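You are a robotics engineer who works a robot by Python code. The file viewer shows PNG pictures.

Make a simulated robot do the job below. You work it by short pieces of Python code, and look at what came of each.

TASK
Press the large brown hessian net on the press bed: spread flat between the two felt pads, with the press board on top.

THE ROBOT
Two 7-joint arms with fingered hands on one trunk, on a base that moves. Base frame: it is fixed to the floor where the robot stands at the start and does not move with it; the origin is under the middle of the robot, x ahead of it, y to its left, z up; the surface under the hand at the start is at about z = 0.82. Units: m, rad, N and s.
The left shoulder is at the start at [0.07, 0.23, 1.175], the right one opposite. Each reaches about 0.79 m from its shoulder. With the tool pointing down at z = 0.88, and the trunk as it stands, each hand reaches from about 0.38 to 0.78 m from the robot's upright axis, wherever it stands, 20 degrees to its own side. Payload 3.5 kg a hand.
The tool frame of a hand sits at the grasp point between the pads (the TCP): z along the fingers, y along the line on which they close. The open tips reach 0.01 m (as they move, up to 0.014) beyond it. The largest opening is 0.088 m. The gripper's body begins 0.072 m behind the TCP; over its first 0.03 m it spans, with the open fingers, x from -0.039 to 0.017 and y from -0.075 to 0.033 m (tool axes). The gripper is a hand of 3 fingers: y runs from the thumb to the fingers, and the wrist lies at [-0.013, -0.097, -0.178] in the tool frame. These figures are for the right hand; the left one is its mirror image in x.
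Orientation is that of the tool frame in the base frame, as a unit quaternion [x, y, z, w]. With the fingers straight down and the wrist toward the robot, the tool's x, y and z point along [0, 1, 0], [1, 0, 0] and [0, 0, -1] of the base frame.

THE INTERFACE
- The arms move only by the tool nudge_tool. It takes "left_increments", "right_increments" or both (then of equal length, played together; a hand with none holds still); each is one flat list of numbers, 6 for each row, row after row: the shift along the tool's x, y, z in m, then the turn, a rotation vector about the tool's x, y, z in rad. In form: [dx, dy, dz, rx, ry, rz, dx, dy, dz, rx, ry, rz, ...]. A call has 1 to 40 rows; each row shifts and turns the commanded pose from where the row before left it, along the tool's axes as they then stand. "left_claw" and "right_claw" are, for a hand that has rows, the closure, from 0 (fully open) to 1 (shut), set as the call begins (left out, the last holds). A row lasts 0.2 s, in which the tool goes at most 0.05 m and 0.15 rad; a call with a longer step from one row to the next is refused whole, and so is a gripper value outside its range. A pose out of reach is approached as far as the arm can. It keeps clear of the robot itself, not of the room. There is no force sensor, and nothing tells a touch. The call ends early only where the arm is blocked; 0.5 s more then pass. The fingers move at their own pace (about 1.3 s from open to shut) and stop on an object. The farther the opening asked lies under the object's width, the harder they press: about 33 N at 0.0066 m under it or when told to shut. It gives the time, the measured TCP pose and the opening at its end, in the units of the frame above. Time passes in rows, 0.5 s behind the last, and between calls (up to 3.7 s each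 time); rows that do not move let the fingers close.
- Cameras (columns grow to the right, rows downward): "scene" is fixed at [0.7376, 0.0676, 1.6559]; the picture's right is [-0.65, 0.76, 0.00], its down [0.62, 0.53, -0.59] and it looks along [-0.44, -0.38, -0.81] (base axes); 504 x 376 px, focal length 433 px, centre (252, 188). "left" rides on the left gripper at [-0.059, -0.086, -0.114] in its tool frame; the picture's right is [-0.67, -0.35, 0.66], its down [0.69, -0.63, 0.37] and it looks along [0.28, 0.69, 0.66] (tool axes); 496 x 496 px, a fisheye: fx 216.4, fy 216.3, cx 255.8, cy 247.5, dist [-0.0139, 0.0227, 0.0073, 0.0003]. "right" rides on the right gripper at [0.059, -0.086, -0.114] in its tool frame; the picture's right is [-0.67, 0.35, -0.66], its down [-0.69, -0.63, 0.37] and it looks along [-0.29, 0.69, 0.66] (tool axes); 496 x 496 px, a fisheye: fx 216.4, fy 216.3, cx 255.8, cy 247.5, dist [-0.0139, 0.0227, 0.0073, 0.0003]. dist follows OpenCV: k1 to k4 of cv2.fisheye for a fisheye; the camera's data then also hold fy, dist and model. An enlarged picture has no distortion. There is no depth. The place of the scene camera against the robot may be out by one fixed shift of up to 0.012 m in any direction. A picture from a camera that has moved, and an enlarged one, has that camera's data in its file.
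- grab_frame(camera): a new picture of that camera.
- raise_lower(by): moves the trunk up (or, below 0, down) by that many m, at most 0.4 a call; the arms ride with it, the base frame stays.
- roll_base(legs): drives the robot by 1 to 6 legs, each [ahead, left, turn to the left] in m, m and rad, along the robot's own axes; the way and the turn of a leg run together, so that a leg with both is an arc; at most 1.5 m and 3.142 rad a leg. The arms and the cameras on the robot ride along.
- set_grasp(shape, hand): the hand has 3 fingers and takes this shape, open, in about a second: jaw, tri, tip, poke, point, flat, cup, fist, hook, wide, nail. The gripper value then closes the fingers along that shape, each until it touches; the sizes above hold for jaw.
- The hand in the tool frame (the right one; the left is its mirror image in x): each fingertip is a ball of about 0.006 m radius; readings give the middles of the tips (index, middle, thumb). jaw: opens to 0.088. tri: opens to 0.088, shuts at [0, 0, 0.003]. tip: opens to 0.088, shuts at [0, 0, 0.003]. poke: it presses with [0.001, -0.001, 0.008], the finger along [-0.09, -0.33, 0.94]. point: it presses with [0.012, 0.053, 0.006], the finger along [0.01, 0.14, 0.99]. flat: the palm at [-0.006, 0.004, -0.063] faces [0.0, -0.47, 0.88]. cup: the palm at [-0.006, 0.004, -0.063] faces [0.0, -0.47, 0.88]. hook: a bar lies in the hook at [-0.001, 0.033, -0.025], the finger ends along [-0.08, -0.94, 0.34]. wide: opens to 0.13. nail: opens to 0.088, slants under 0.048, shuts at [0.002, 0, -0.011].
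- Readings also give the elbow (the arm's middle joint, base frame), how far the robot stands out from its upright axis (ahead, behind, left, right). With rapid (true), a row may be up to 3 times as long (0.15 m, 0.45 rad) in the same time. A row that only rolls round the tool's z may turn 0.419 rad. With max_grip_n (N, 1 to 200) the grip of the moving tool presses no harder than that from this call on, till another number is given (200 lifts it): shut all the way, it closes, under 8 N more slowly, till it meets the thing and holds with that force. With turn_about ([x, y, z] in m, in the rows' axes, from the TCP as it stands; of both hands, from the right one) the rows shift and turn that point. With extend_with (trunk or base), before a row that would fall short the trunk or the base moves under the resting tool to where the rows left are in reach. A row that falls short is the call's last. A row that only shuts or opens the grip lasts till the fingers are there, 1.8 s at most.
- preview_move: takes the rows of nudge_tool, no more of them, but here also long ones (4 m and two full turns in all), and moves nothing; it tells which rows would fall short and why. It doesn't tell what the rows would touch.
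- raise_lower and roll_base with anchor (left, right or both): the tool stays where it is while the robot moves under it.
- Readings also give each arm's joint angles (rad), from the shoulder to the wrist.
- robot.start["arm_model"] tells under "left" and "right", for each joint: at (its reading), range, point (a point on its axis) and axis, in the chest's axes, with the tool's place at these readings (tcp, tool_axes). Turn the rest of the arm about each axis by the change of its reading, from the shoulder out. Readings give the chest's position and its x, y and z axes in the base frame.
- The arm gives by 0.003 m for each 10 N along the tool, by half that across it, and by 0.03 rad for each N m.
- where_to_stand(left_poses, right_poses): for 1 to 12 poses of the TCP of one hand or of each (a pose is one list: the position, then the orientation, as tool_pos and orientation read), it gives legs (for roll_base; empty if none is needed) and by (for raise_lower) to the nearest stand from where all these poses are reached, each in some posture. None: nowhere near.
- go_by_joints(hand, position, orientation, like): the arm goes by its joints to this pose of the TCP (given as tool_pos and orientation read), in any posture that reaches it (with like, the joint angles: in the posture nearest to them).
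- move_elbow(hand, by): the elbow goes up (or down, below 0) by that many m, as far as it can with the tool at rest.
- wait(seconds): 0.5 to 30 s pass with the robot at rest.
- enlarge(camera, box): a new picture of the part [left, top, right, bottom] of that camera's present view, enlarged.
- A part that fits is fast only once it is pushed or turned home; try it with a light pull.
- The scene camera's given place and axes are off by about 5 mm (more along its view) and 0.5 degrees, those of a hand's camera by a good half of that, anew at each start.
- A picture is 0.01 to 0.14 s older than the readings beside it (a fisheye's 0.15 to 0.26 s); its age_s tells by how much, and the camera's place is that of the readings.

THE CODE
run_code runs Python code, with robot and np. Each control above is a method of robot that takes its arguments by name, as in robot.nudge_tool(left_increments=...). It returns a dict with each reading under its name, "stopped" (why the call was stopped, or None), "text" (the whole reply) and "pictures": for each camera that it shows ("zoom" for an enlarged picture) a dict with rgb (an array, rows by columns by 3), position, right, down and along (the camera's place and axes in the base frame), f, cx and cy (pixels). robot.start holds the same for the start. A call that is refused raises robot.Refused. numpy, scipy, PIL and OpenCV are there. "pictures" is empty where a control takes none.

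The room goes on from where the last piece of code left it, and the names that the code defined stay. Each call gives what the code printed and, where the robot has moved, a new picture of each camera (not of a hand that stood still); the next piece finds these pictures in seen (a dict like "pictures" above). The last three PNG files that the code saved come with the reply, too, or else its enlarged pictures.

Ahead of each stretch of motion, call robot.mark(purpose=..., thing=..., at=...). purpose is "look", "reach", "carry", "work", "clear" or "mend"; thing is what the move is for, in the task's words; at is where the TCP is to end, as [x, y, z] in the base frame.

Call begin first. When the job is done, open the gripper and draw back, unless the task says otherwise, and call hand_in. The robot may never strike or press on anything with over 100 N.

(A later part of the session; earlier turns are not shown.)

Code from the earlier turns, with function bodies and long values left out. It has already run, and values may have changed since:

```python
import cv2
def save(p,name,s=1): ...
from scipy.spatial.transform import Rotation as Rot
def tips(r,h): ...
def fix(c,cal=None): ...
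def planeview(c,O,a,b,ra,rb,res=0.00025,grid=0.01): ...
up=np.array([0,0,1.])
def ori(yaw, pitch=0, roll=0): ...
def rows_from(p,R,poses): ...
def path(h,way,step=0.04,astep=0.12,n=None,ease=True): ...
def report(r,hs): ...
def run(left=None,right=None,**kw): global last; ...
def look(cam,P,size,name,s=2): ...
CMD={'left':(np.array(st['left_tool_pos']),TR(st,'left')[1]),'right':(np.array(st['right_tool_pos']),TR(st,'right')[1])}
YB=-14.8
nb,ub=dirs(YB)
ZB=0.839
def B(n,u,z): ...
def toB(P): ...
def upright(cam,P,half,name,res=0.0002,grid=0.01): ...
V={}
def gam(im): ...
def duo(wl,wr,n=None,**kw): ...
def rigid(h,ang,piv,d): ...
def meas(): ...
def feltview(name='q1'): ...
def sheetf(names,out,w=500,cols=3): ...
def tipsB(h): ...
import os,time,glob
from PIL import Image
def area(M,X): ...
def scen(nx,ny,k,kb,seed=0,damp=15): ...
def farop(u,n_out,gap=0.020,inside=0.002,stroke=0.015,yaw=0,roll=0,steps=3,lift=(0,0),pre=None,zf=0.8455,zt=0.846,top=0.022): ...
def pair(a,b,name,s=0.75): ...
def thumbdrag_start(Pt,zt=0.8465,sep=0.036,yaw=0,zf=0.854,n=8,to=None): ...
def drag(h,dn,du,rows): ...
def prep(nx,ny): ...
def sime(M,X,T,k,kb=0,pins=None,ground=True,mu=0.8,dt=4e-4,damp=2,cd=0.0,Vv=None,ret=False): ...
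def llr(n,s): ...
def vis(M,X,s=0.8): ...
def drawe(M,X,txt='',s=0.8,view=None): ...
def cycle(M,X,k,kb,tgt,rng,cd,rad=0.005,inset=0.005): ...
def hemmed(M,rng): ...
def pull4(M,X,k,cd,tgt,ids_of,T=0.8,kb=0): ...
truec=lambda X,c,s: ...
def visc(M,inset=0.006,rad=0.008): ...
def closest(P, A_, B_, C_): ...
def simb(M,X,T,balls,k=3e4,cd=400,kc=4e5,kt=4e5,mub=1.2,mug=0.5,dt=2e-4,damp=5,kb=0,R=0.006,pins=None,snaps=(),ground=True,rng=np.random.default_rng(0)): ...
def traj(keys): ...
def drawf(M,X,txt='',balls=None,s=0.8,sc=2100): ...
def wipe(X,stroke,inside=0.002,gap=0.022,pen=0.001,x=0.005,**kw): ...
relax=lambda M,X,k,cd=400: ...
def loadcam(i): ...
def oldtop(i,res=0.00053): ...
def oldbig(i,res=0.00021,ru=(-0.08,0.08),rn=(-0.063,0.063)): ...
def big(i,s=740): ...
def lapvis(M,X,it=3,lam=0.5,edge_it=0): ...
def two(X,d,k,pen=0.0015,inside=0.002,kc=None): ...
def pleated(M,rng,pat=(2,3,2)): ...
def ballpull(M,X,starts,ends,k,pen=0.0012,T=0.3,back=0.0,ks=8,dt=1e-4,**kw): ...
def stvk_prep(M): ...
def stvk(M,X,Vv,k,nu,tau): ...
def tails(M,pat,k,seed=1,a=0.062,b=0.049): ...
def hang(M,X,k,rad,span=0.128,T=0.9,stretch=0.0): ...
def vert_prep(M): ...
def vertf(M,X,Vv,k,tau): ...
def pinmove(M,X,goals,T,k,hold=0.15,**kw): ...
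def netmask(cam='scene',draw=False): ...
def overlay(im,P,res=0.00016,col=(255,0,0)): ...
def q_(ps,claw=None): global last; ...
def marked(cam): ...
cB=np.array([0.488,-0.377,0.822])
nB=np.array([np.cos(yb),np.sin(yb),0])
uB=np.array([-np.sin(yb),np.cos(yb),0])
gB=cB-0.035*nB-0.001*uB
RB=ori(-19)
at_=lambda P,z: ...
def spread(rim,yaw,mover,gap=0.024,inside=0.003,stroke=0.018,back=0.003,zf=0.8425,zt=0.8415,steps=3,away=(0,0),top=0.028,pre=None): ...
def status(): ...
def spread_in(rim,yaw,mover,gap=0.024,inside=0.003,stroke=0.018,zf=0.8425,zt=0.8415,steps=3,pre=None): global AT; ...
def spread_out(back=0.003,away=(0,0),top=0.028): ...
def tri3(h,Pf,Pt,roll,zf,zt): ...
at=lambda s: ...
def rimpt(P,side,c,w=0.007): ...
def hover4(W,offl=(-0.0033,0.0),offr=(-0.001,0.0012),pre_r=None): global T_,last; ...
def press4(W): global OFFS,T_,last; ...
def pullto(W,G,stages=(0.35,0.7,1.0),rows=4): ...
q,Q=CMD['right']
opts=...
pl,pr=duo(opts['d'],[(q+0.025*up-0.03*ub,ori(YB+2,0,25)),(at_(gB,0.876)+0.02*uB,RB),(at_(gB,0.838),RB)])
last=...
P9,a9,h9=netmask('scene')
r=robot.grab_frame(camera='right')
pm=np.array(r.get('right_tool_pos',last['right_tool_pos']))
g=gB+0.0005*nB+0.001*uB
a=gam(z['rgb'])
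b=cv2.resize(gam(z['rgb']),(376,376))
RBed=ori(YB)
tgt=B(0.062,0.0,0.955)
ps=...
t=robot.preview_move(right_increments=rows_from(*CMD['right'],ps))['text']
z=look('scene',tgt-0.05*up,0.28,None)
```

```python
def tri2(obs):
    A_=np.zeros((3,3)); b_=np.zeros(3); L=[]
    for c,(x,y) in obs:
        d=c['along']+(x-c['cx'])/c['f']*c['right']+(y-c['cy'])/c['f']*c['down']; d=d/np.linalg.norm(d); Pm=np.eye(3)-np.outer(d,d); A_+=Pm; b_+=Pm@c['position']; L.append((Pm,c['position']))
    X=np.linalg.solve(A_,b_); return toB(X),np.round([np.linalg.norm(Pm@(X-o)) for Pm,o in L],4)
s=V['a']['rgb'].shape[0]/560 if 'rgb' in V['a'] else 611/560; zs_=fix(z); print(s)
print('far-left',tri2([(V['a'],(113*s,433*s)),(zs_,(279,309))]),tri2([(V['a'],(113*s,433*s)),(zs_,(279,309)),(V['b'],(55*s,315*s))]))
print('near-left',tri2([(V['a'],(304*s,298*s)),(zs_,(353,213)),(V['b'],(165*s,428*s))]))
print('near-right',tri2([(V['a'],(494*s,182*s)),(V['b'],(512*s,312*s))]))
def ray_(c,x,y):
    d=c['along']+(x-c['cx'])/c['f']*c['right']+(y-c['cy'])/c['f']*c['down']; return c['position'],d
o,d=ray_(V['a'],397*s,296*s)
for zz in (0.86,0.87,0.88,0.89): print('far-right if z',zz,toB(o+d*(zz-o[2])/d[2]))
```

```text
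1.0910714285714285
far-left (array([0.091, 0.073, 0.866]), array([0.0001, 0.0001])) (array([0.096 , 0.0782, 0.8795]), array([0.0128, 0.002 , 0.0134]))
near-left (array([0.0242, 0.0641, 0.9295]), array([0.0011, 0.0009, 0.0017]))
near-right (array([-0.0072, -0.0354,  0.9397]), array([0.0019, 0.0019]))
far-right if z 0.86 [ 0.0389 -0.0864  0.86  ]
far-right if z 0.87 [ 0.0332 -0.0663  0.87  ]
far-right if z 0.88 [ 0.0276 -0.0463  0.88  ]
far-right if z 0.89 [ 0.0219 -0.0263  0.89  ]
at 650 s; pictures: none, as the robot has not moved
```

```python
RLay=ori(YB+19); w=[(B(0.060,0.001,0.946),ori(YB+14)),(B(0.055,0.002,0.937),RLay)]
ps=path('right',w,n=5); t=robot.preview_move(right_increments=rows_from(*CMD['right'],ps))['text']; assert t.startswith('every row'),t
run(right=ps); c_=B(0.05,0,0.885)
for cam,nm in (('left','a'),('right','b')): upright(cam,c_,0.12,nm,res=0.00034)
z=look('scene',B(0.02,0,0.87),0.24,None); save(np.hstack([np.array(Image.open(n_+'.png').convert('RGB'))[:700,:700] for n_ in 'ab']),'q1.png'); save(cv2.resize(gam(z['rgb']),None,fx=1.5,fy=1.5),'q2.png'); os.remove('a.png'); os.remove('b.png')
```

```text
t 651.9 stopped None chest [-0.0919, -0.0007, 1.147]
right pos [ 0.4262 -0.1477  0.9339] err [ 0.0008  0.     -0.0031] rot err [-0.0059  0.0054 -0.004 ] w 0.0023
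  tips tool [[0.004, 0.0059, 0.0022], [-0.008, 0.001, 0.003], [0.002, -0.0073, 0.0022]] 
  tips [[0.4318, -0.1433, 0.9316], [0.4277, -0.1556, 0.9309], [0.4188, -0.1462, 0.9317]] 
  q [0.944, 0.761, -0.628, 1.955, 1.274, -1.946, 1.543] elbow [0.1856, -0.3911, 1.0144]
at 652 s; pictures: scene, right, q1.png, q2.png
```

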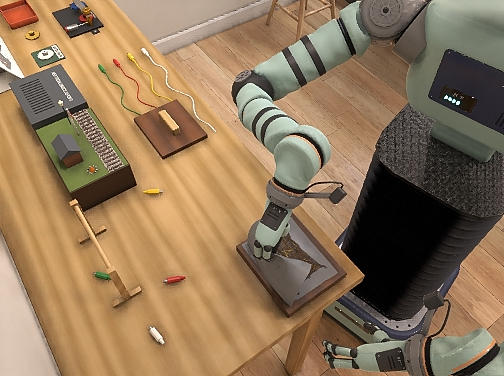

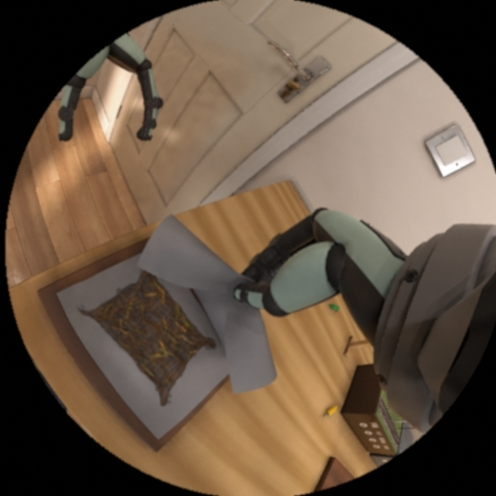

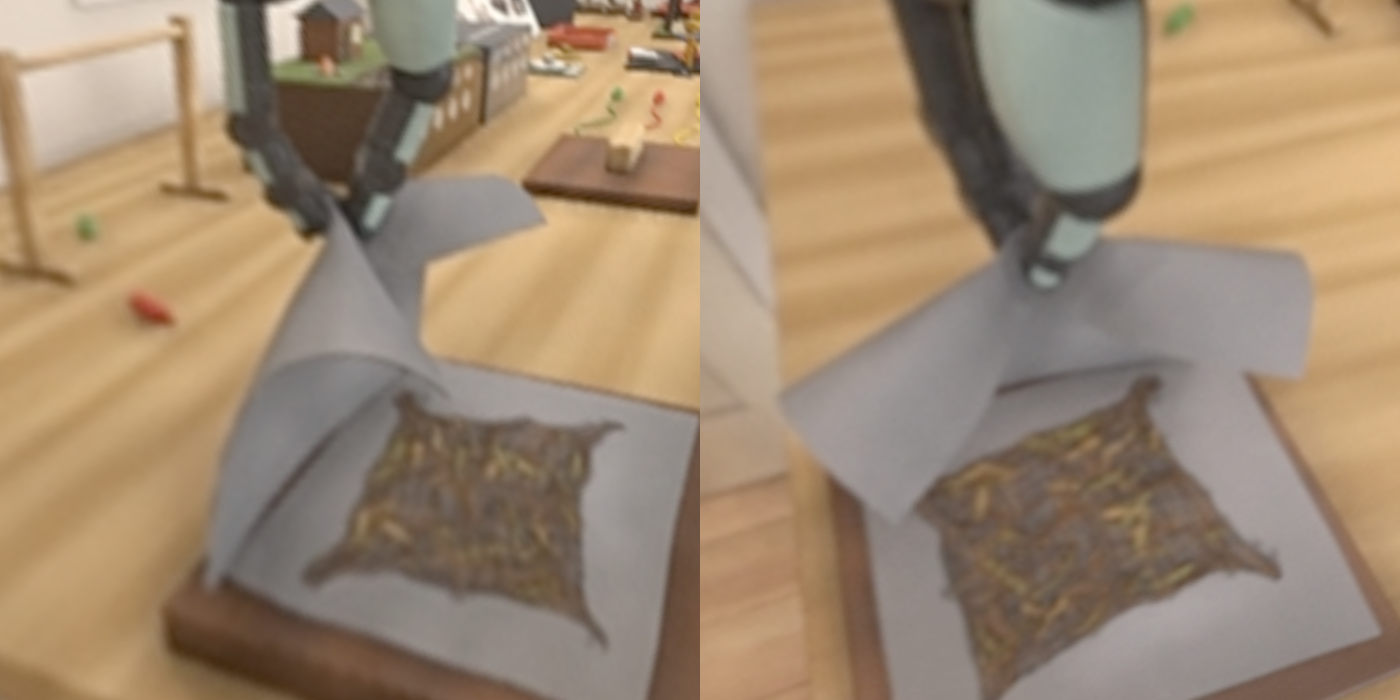

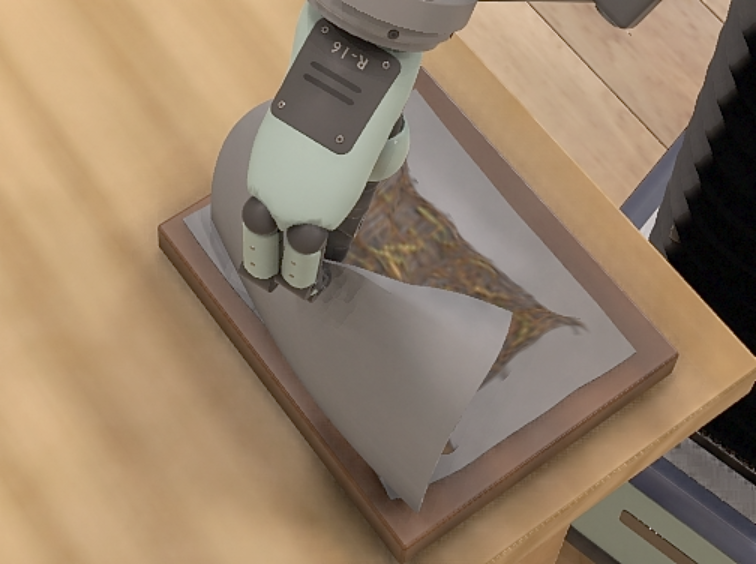

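```python
robot.mark(purpose='carry',thing='felt pad',at=[float(v) for v in B(-0.019,0.001,0.863)])
w=[(B(0.048,0.002,0.931),RLay),(B(0.026,0.002,0.916),RLay),(B(0.001,0.0015,0.893),RLay),(B(-0.019,0.001,0.864),RLay)]
ps=path('right',w,n=10); t=robot.preview_move(right_increments=rows_from(*CMD['right'],ps))['text']; assert t.startswith('every row'),t
run(right=ps); c_=B(0.0,0,0.85)
for cam,nm in (('left','a'),('right','b')): upright(cam,c_,0.12,nm,res=0.00036)
save(np.hstack([np.array(Image.open(n_+'.png').convert('RGB'))[:660,:660] for n_ in 'ab']),'q1.png'); os.remove('a.png'); os.remove('b.png'); feltview('q2')
```

```text
t 654.2 stopped None chest [-0.0922, -0.0007, 1.147]
right pos [ 0.3545 -0.1295  0.8604] err [ 0.0009  0.0003 -0.0036] rot err [-0.0059  0.0054 -0.004 ] w 0.0023
  tips tool [[0.004, 0.0059, 0.0022], [-0.008, 0.001, 0.003], [0.002, -0.0073, 0.0022]] 
  tips [[0.3601, -0.1251, 0.8581], [0.356, -0.1374, 0.8574], [0.3471, -0.128, 0.8582]] 
  q [0.747, 0.737, -0.754, 2.149, 1.058, -1.941, 1.682] elbow [0.1379, -0.4001, 0.9679]
at 654 s; pictures: scene, right, q1.png, q2.png
```

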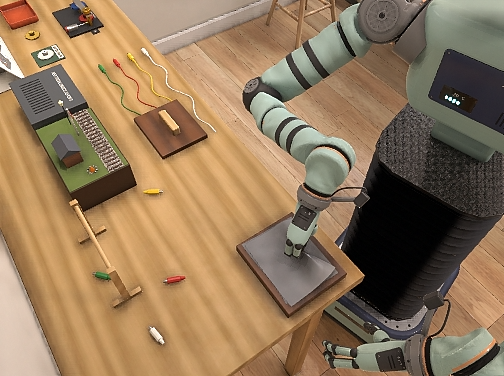

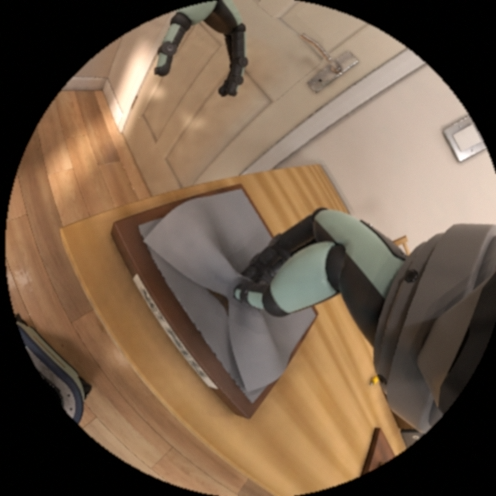

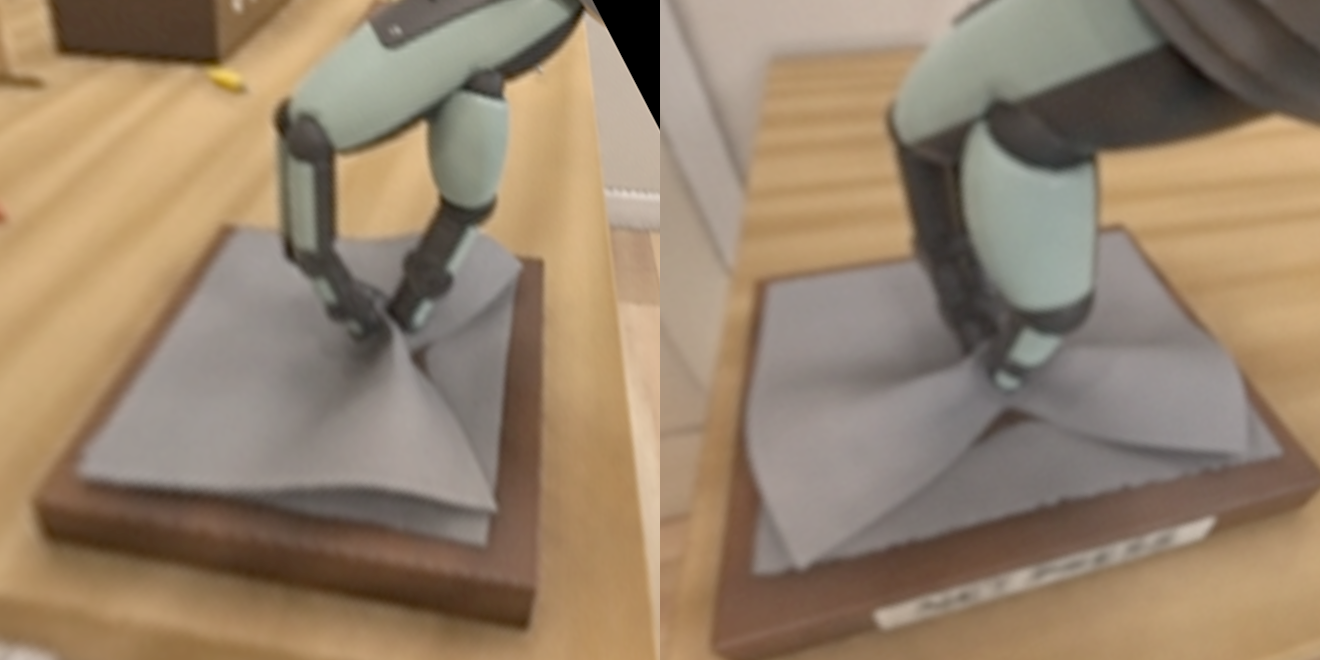

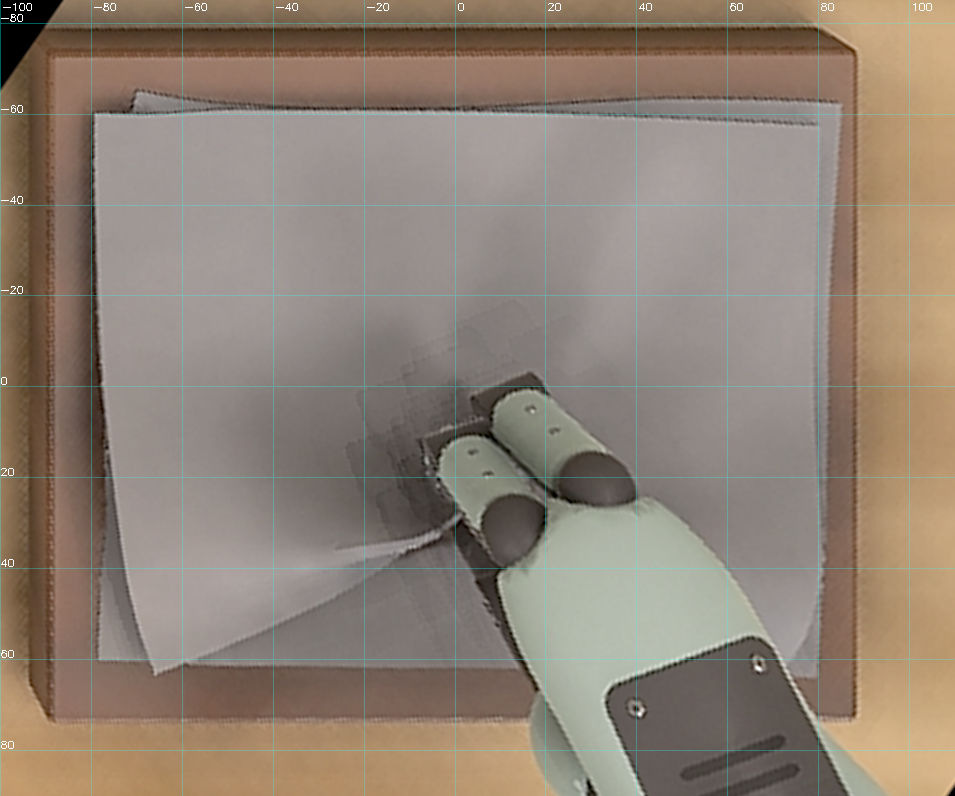

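```python
robot.mark(purpose='work',thing='felt pad',at=[float(v) for v in B(-0.037,0.0,0.853)])
p,R_=CMD['right']
def q2_(ps,claw=None):
    global last
    kw={'right_claw':float(np.clip(claw,0,1))} if claw is not None else {}
    last=robot.nudge_tool(right_increments=rows_from(*CMD['right'],ps),**kw); CMD['right']=ps[-1]; t=tipsB('right'); print(last['stopped'],np.round(np.r_[(t[0]+t[1])/2,t[2]]*1000,1))
q2_([(p-0.004*up,ori(YB+16)),(p-0.0075*up+0.001*nb,ori(YB+13))])
Pf=np.array([-0.0135,-0.001])
for L_,yw in ((0.023,10),(0.032,7),(0.040,5),(0.047,4)):
    d=np.array([np.cos(np.radians(yw)),np.sin(np.radians(yw))]); P,R1,c,_=tri3('right',Pf,Pf-L_*d,0,0.8518,0.8526); q2_([(P,R1)],c)
c_=B(0.0,0,0.85)
for cam,nm in (('left','a'),('right','b')): upright(cam,c_,0.12,nm,res=0.00036)
save(np.hstack([np.array(Image.open(n_+'.png').convert('RGB'))[:660,:660] for n_ in 'ab']),'q1.png'); os.remove('a.png'); os.remove('b.png')
```

```text
None [-13.5   0.4 852.6 -24.4   1.1 853. ]
None [-16.   -2.  850.6 -32.1  -2.4 852.2]
None [-12.   -0.1 850.2 -45.1  -4.2 850.6]
None [-12.2  -0.9 851.3 -49.9  -4.3 853. ]
None [ -8.8  -1.6 850.9 -57.7  -4.8 851.5]
at 658 s; pictures: scene, right, q1.png
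```

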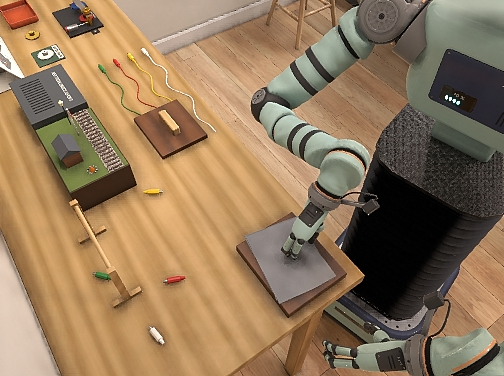

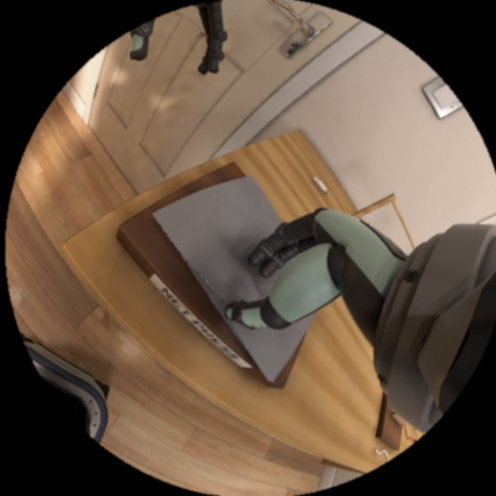

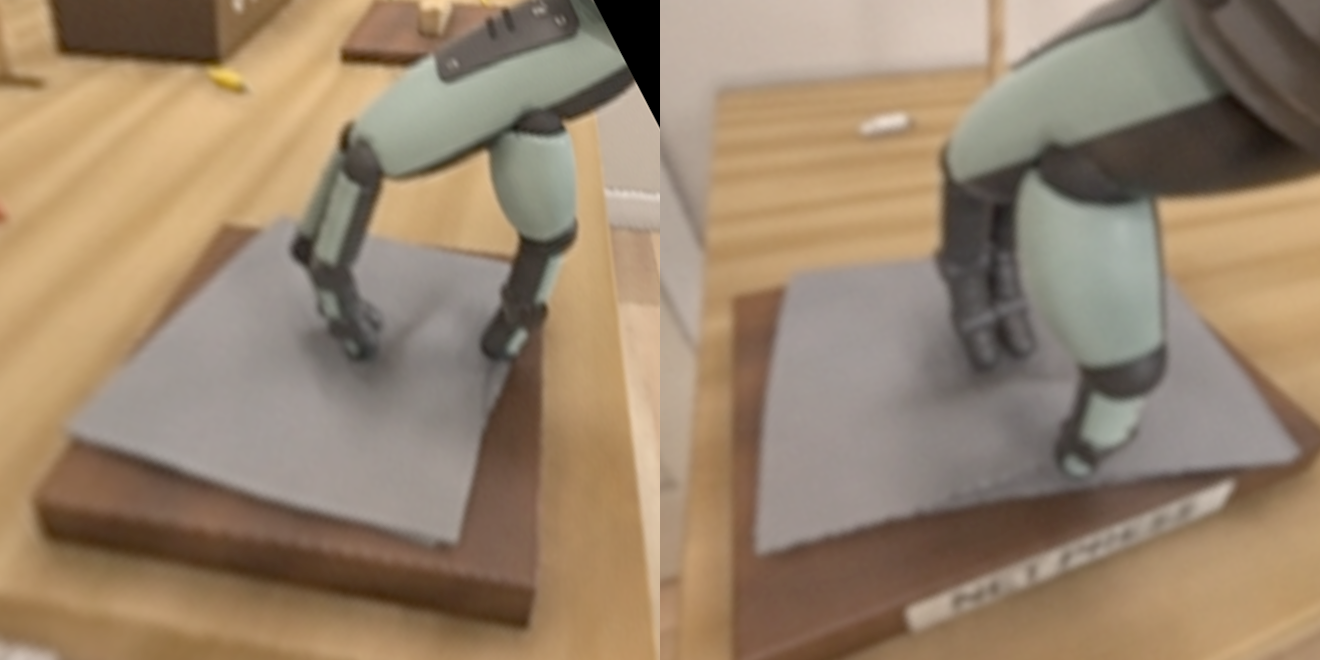

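```python
z=look('scene',B(0,0,ZB),0.26,None); save(gam(planeview(fix(z),B(0,0,0.845),-ub,-nb,(-0.11,0.11),(-0.095,0.095),res=0.00024,grid=0.02)),'q2.png')
print(toB(CMD['right'][0]),toB(np.array(last['right_tool_pos'])))
```

```text
[-0.0367 -0.0017  0.855 ] [-0.0349 -0.0019  0.8544]
at 658 s; pictures: q2.png
```

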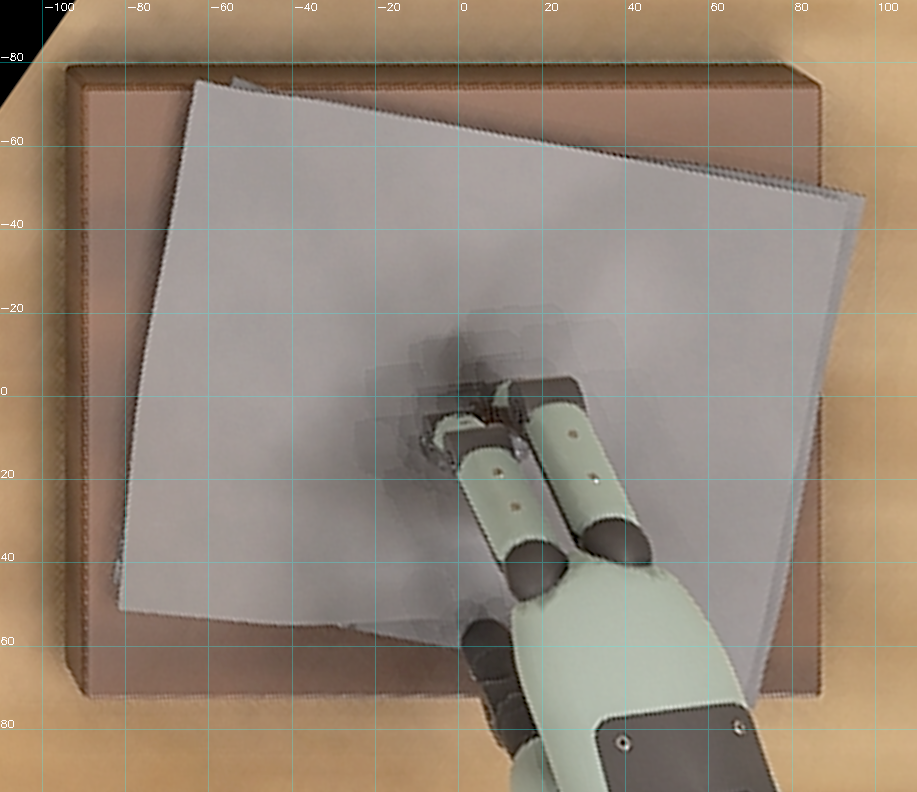

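```python
b_=rigid('right',10.5,(-0.001,-0.0045),(0.001,0.004)); b_=(b_[0]-0.001*up,b_[1])
robot.mark(purpose='mend',thing='felt pad',at=[float(v) for v in b_[0]])
q2_(path('right',[b_],n=6))
z=look('scene',B(0,0,ZB),0.26,None); save(gam(planeview(fix(z),B(0,0,0.845),-ub,-nb,(-0.11,0.11),(-0.095,0.095),res=0.00024,grid=0.02)),'q2.png')
upright('right',B(0,0,0.845),0.11,'q1',res=0.00034)
```

```text
None [-18.3  -2.8 848.7 -47.2  -7.7 850. ]
at 659 s; pictures: scene, right, q2.png, q1.png
```

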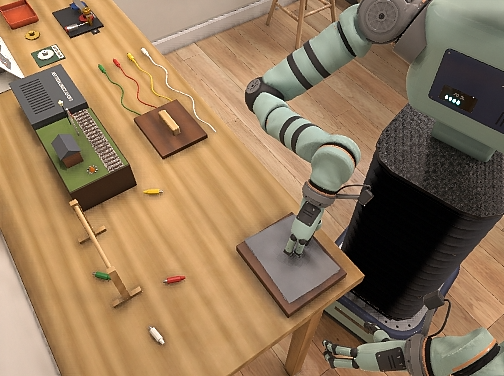

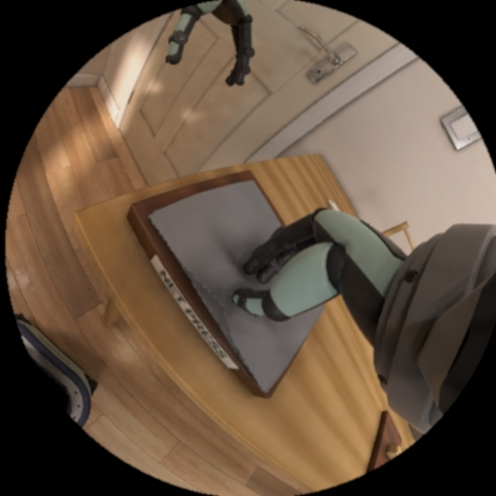

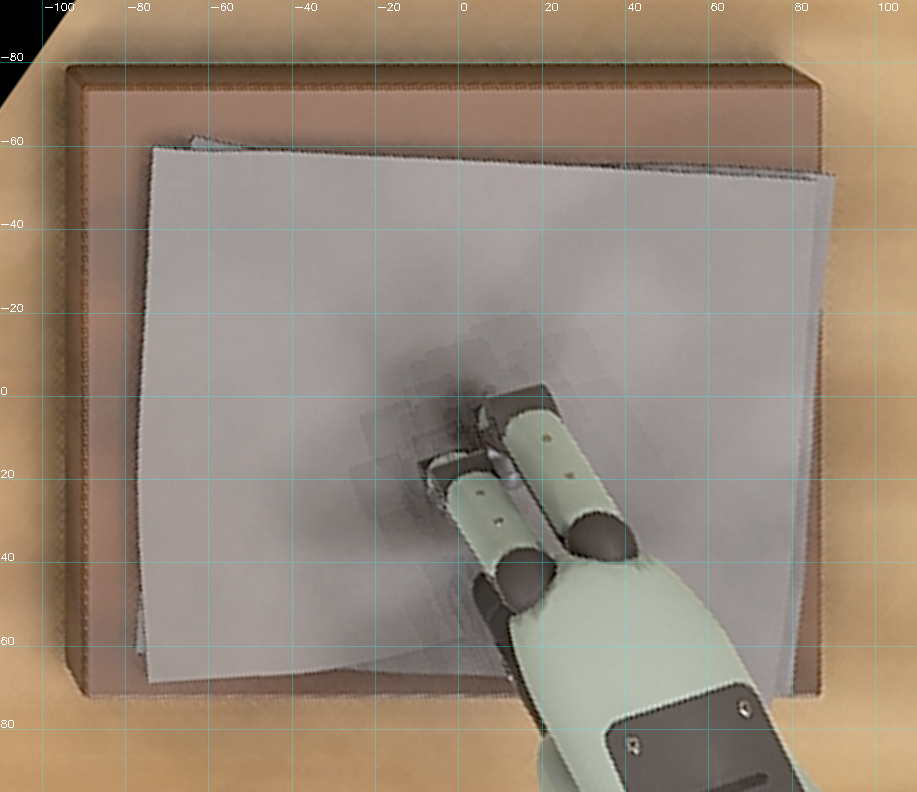

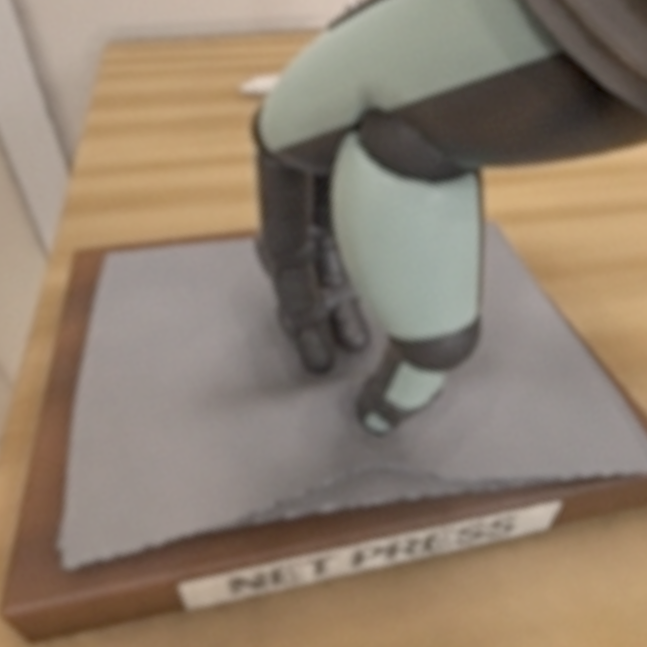

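```python
print(last['text'][:1500]); report(last,{'right':[CMD['right']]}); print(c)
```

```text
time: 659.4
left_tool_pos: [0.4496, 0.0435, 0.8978]
left_orientation: [0.793, 0.504, -0.287, 0.187]
left_gripper_width: 0.0707
left_shape: jaw
left_fingertips: [[-0.0042, 0.041, 0.0039], [0.0097, 0.0396, 0.0021], [-0.0008, -0.04, 0.0028]]
left_joint angles: [1.365, 0.904, -1.422, 1.513, -1.299, 0.471, -2.916]
left_elbow: [0.2184, 0.3915, 1.1177]
right_tool_pos: [0.3368, -0.1318, 0.8515]
right_orientation: [0.692, 0.722, -0.005, -0.001]
right_gripper_width: 0.0203
right_shape: jaw
right_fingertips: [[0.005, 0.0146, 0.0033], [-0.0101, 0.0182, 0.002], [0.0013, -0.0126, 0.0016]]
right_joint angles: [0.705, 0.738, -0.771, 2.196, 1.038, -1.983, 1.751]
right_elbow: [0.1305, -0.4018, 0.9604]
right joints allow a turn about the tool's z of: [0.524, -5.411]
trunk travel left (down, up): [-0.225, 0.229]
robot x, y, heading: [-0.1076, -0.0014, -0.003]
stands out: [0.628, 0.25, 0.463, 0.476]
chest position: [-0.0948, 0.0007, 1.1484]
chest axes: [[0.9898, 0.0018, -0.1423], [-0.0018, 1.0, -0.0002], [0.1423, 0.0004, 0.9898]]
t 659.4 stopped None chest [-0.0948, 0.0007, 1.1484]
right pos [ 0.3368 -0.1318  0.8515] err [ 0.0006 -0.0012 -0.0025] rot err [-0.0055 -0.0003  0.0025] w 0.0203
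  tips tool [[0.005, 0.0146, 0.0033], [-0.0101, 0.0182, 0.002], [0.0013, -0.0126, 0.0016]] 
  tips [[0.3511, -0.1262, 0.848], [0.3554, -0.1411, 0.8494], [0.3241, -0.131, 0.85]] 
  q [0.705, 0.738, -0.771, 2.196, 1.038, -1.983, 1.751] elbow [0.1305, -0.4018, 0.9604]
0.614296256702695
at 659 s; pictures: none, as the robot has not moved
```

```python
b_=rigid('right',1.5,(-0.008,-0.004),(0.0,0.0025)); b_=(b_[0]+0.0012*up,b_[1])
robot.mark(purpose='mend',thing='felt pad',at=[float(v) for v in b_[0]])
ps=path('right',[b_],n=3)
last=robot.nudge_tool(right_increments=rows_from(*CMD['right'],ps),right_claw=0.57,max_grip_n=1); CMD['right']=ps[-1]; print(last['stopped'],last['right_gripper_width'],tipsB('right'))
z=look('scene',B(0,0,ZB),0.26,None); save(gam(planeview(fix(z),B(0,0,0.845),-ub,-nb,(-0.11,0.11),(-0.095,0.095),res=0.00027,grid=0.02)),'q2.png')
upright('right',B(0,0,0.845),0.11,'q1',res=0.00034)
```

```text
None 0.0397 [array([-0.0103,  0.0109,  0.8506]), array([-0.0073, -0.0031,  0.8509]), array([-0.0589, -0.0107,  0.8513])]
at 660 s; pictures: scene, right, q2.png, q1.png
```

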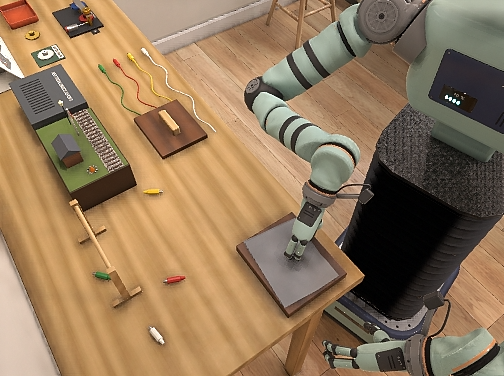

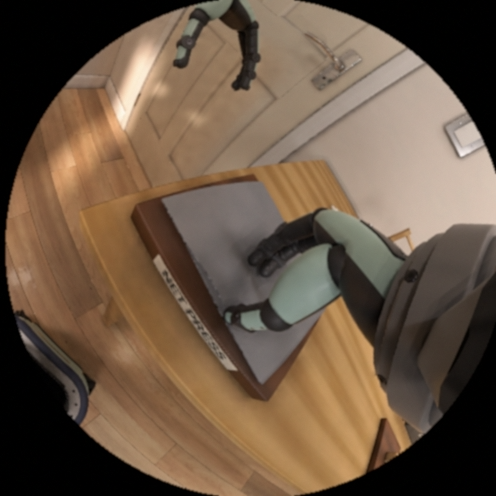

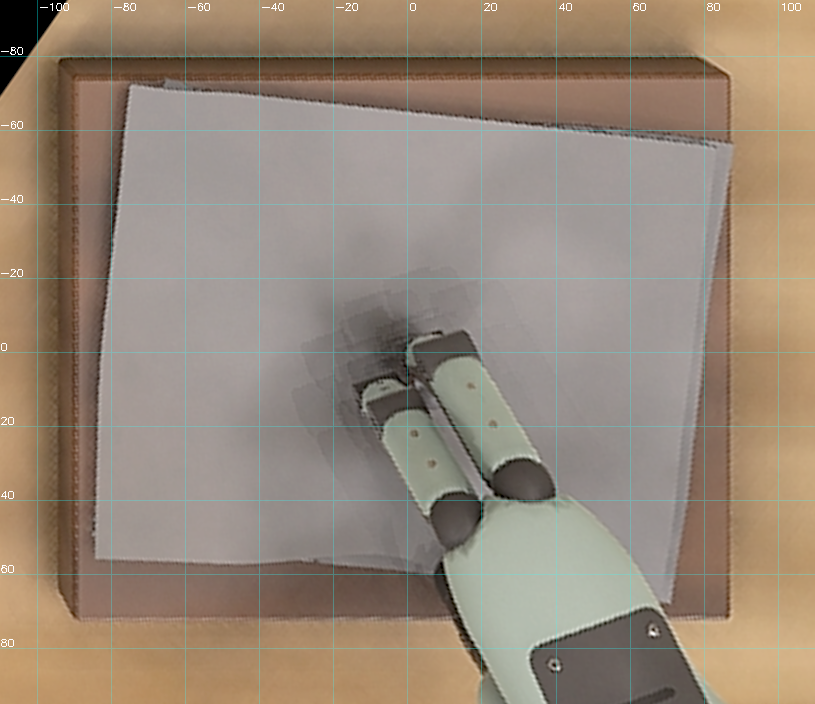

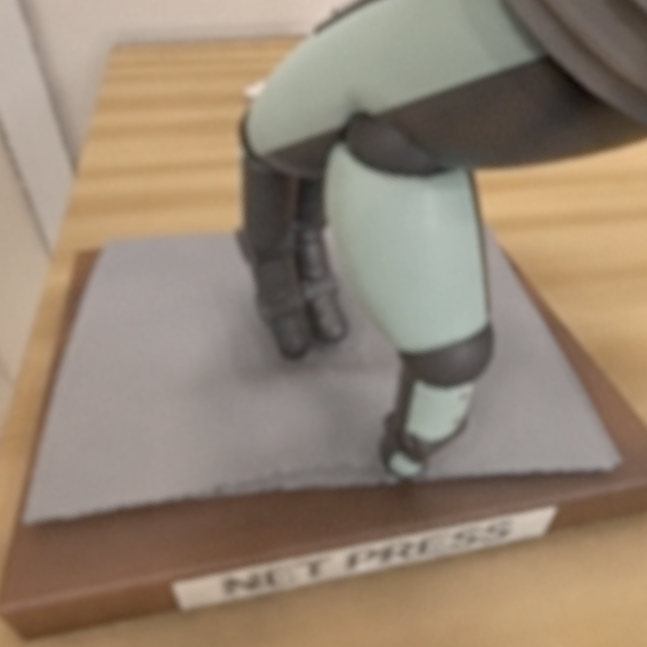

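```python
import inspect
print(CMD['right'], last['right_tool_pos'])
print([k for k in last.keys()])
feltview('q3')
```

```text
(array([ 0.3367, -0.1289,  0.8552]), array([[-0.0661,  0.9978, -0.0086],
       [ 0.9978,  0.0661, -0.0006],
       [ 0.    , -0.0086, -1.    ]])) [0.3374, -0.1294, 0.8536]
['stopped', 'text', 'time', 'left_tool_pos', 'left_orientation', 'left_gripper_width', 'left_shape', 'left_fingertips', 'left_joint angles', 'left_elbow', 'right_tool_pos', 'right_orientation', 'right_gripper_width', 'right_shape', 'right_fingertips', 'right_joint angles', 'right_elbow', "right joints allow a turn about the tool's z of", 'trunk travel left (down, up)', 'robot x, y, heading', 'stands out', 'chest position', 'chest axes', 'pictures']
at 660 s; pictures: q3.png
```

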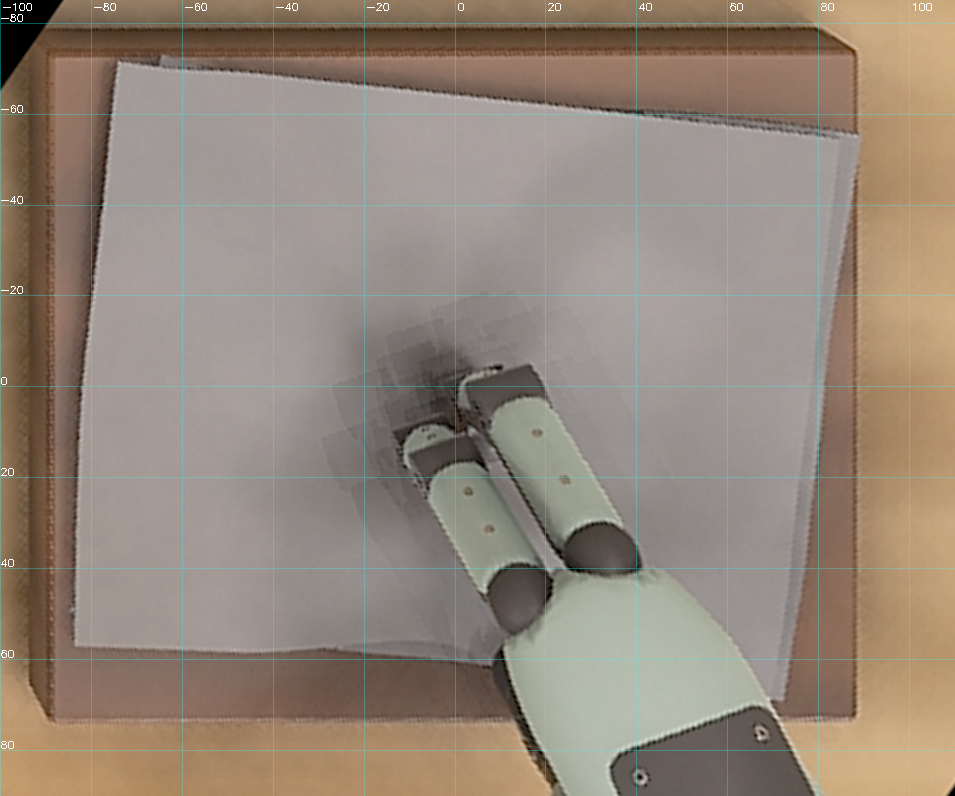

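```python
b_=rigid('right',4.8,(0.001,0.001),(0,0))
robot.mark(purpose='work',thing='felt pads with the net between them',at=[float(x) for x in b_[0]])
q2_(path('right',[b_],n=4))
feltview('q3')
```

```text
None [ -7.4   2.6 849.5 -54.7 -14.8 849.2]
at 662 s; pictures: scene, right, q3.png
```

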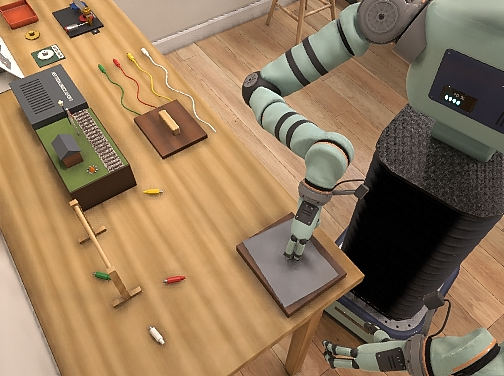

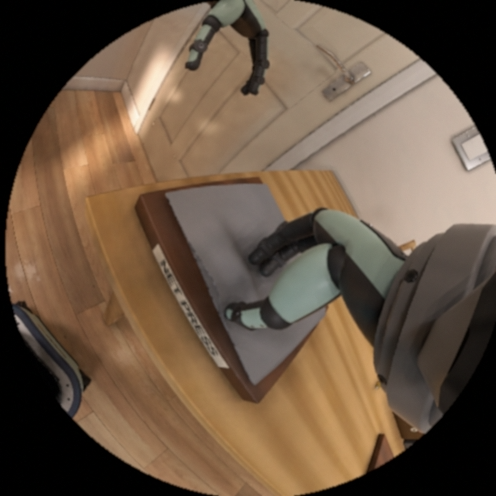

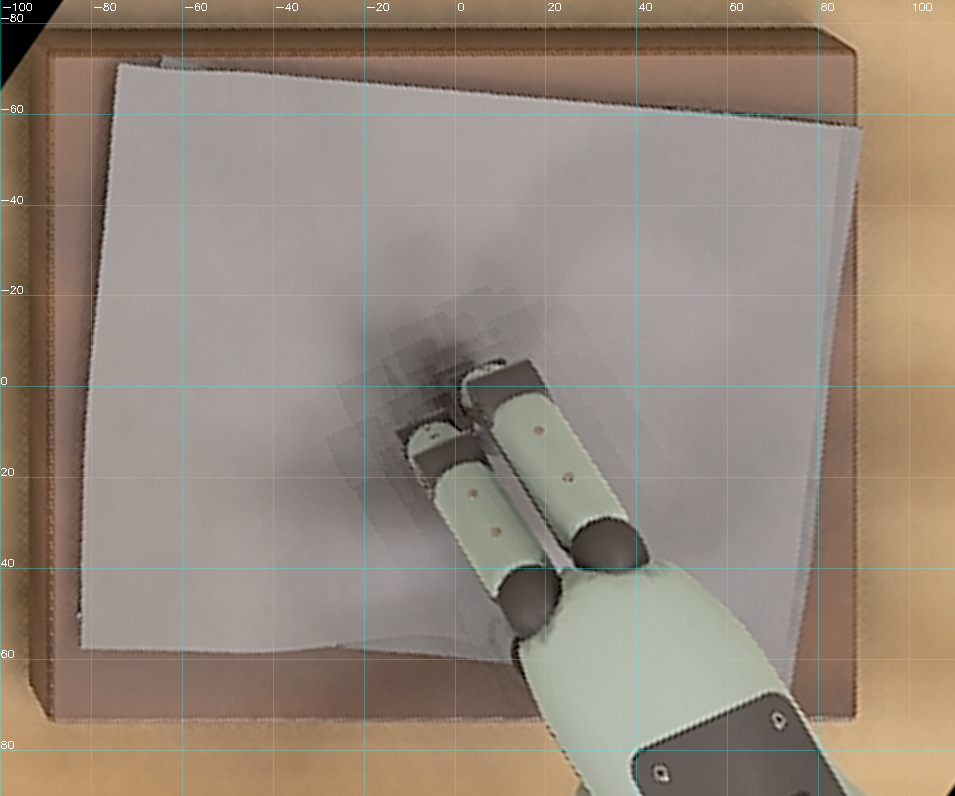

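```python
p,R=CMD['right']
robot.mark(purpose='clear',thing='upper felt pad',at=[float(x) for x in p+up*0.045])
q2_([(p+up*d,R) for d in (0.002,0.005,0.011,0.022,0.036,0.045)])
feltview('q3')
z=look('scene',np.array([0.2685,-0.6012,0.84]),0.24,'brd')
upright('left',B(0,0,0.845),0.11,'lside',res=0.00025)
print(last['right_tool_pos'],last['right_gripper_width'],last['right_joint angles'])
```

```text
None [-11.8   1.4 893.4 -58.8 -15.4 895. ]
[0.3357, -0.1321, 0.8967] 0.0389 [0.784, 0.806, -0.712, 2.264, 1.218, -2.007, 1.703]
at 664 s; pictures: scene, right, q3.png, brd.png, lside.png
```

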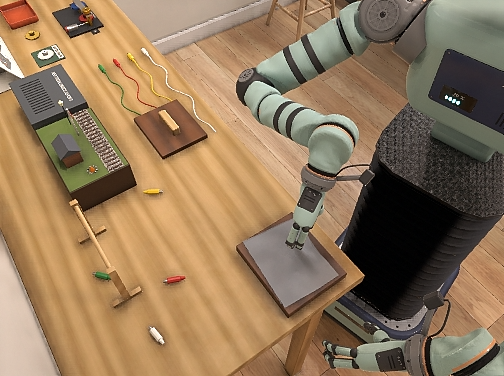

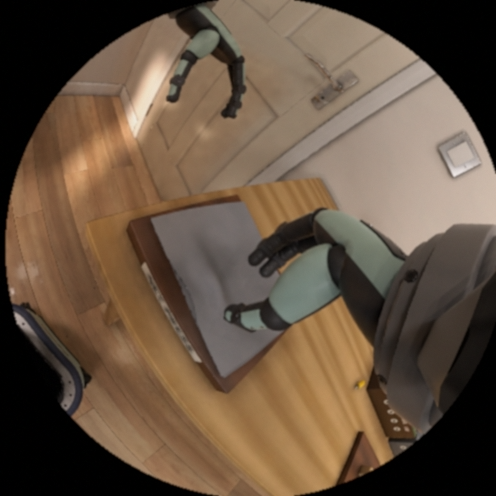

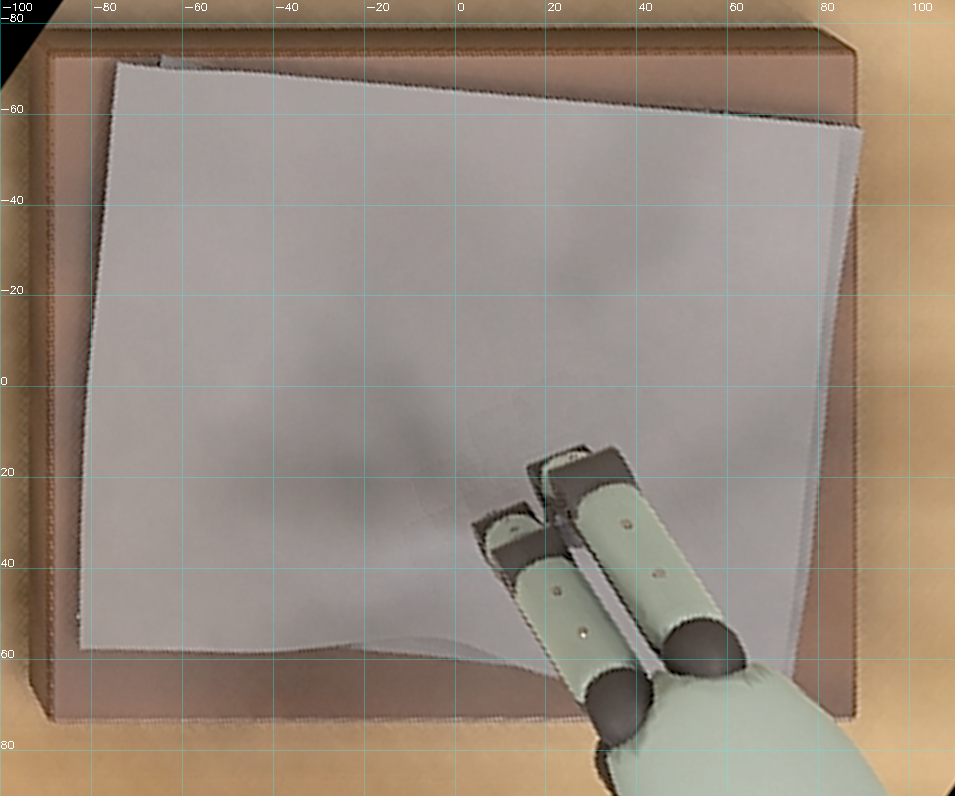

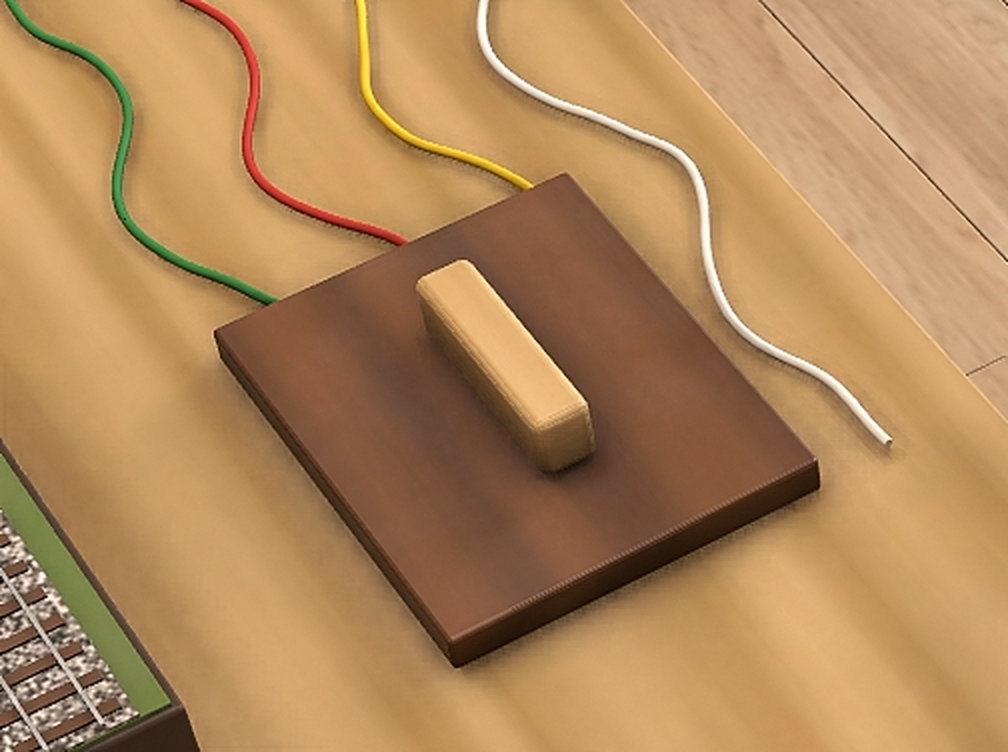

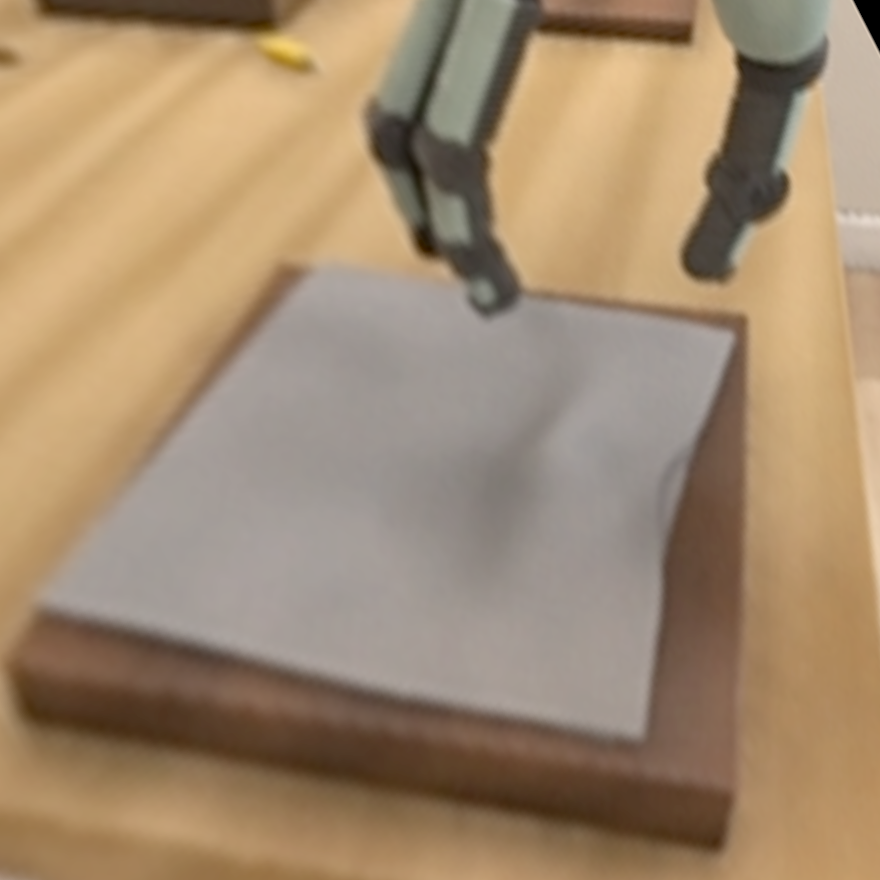

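```python
upright('right',B(-0.02,0.01,0.845),0.09,'rside',res=0.0002)
z=look('scene',np.array([0.2685,-0.6012,0.84]),0.24,None); zc=fix(z)
HC=np.array([0.2685,-0.6012,0.846])
save(gam(planeview(zc,at_(HC,0.832),-ub,-nb,(-0.11,0.11),(-0.09,0.09),res=0.00025,grid=0.02)),'b1.png')
save(gam(planeview(zc,at_(HC,0.857),-ub,-nb,(-0.07,0.07),(-0.05,0.05),res=0.00016,grid=0.01)),'b2.png')
```

```text
at 664 s; pictures: rside.png, b1.png, b2.png
```

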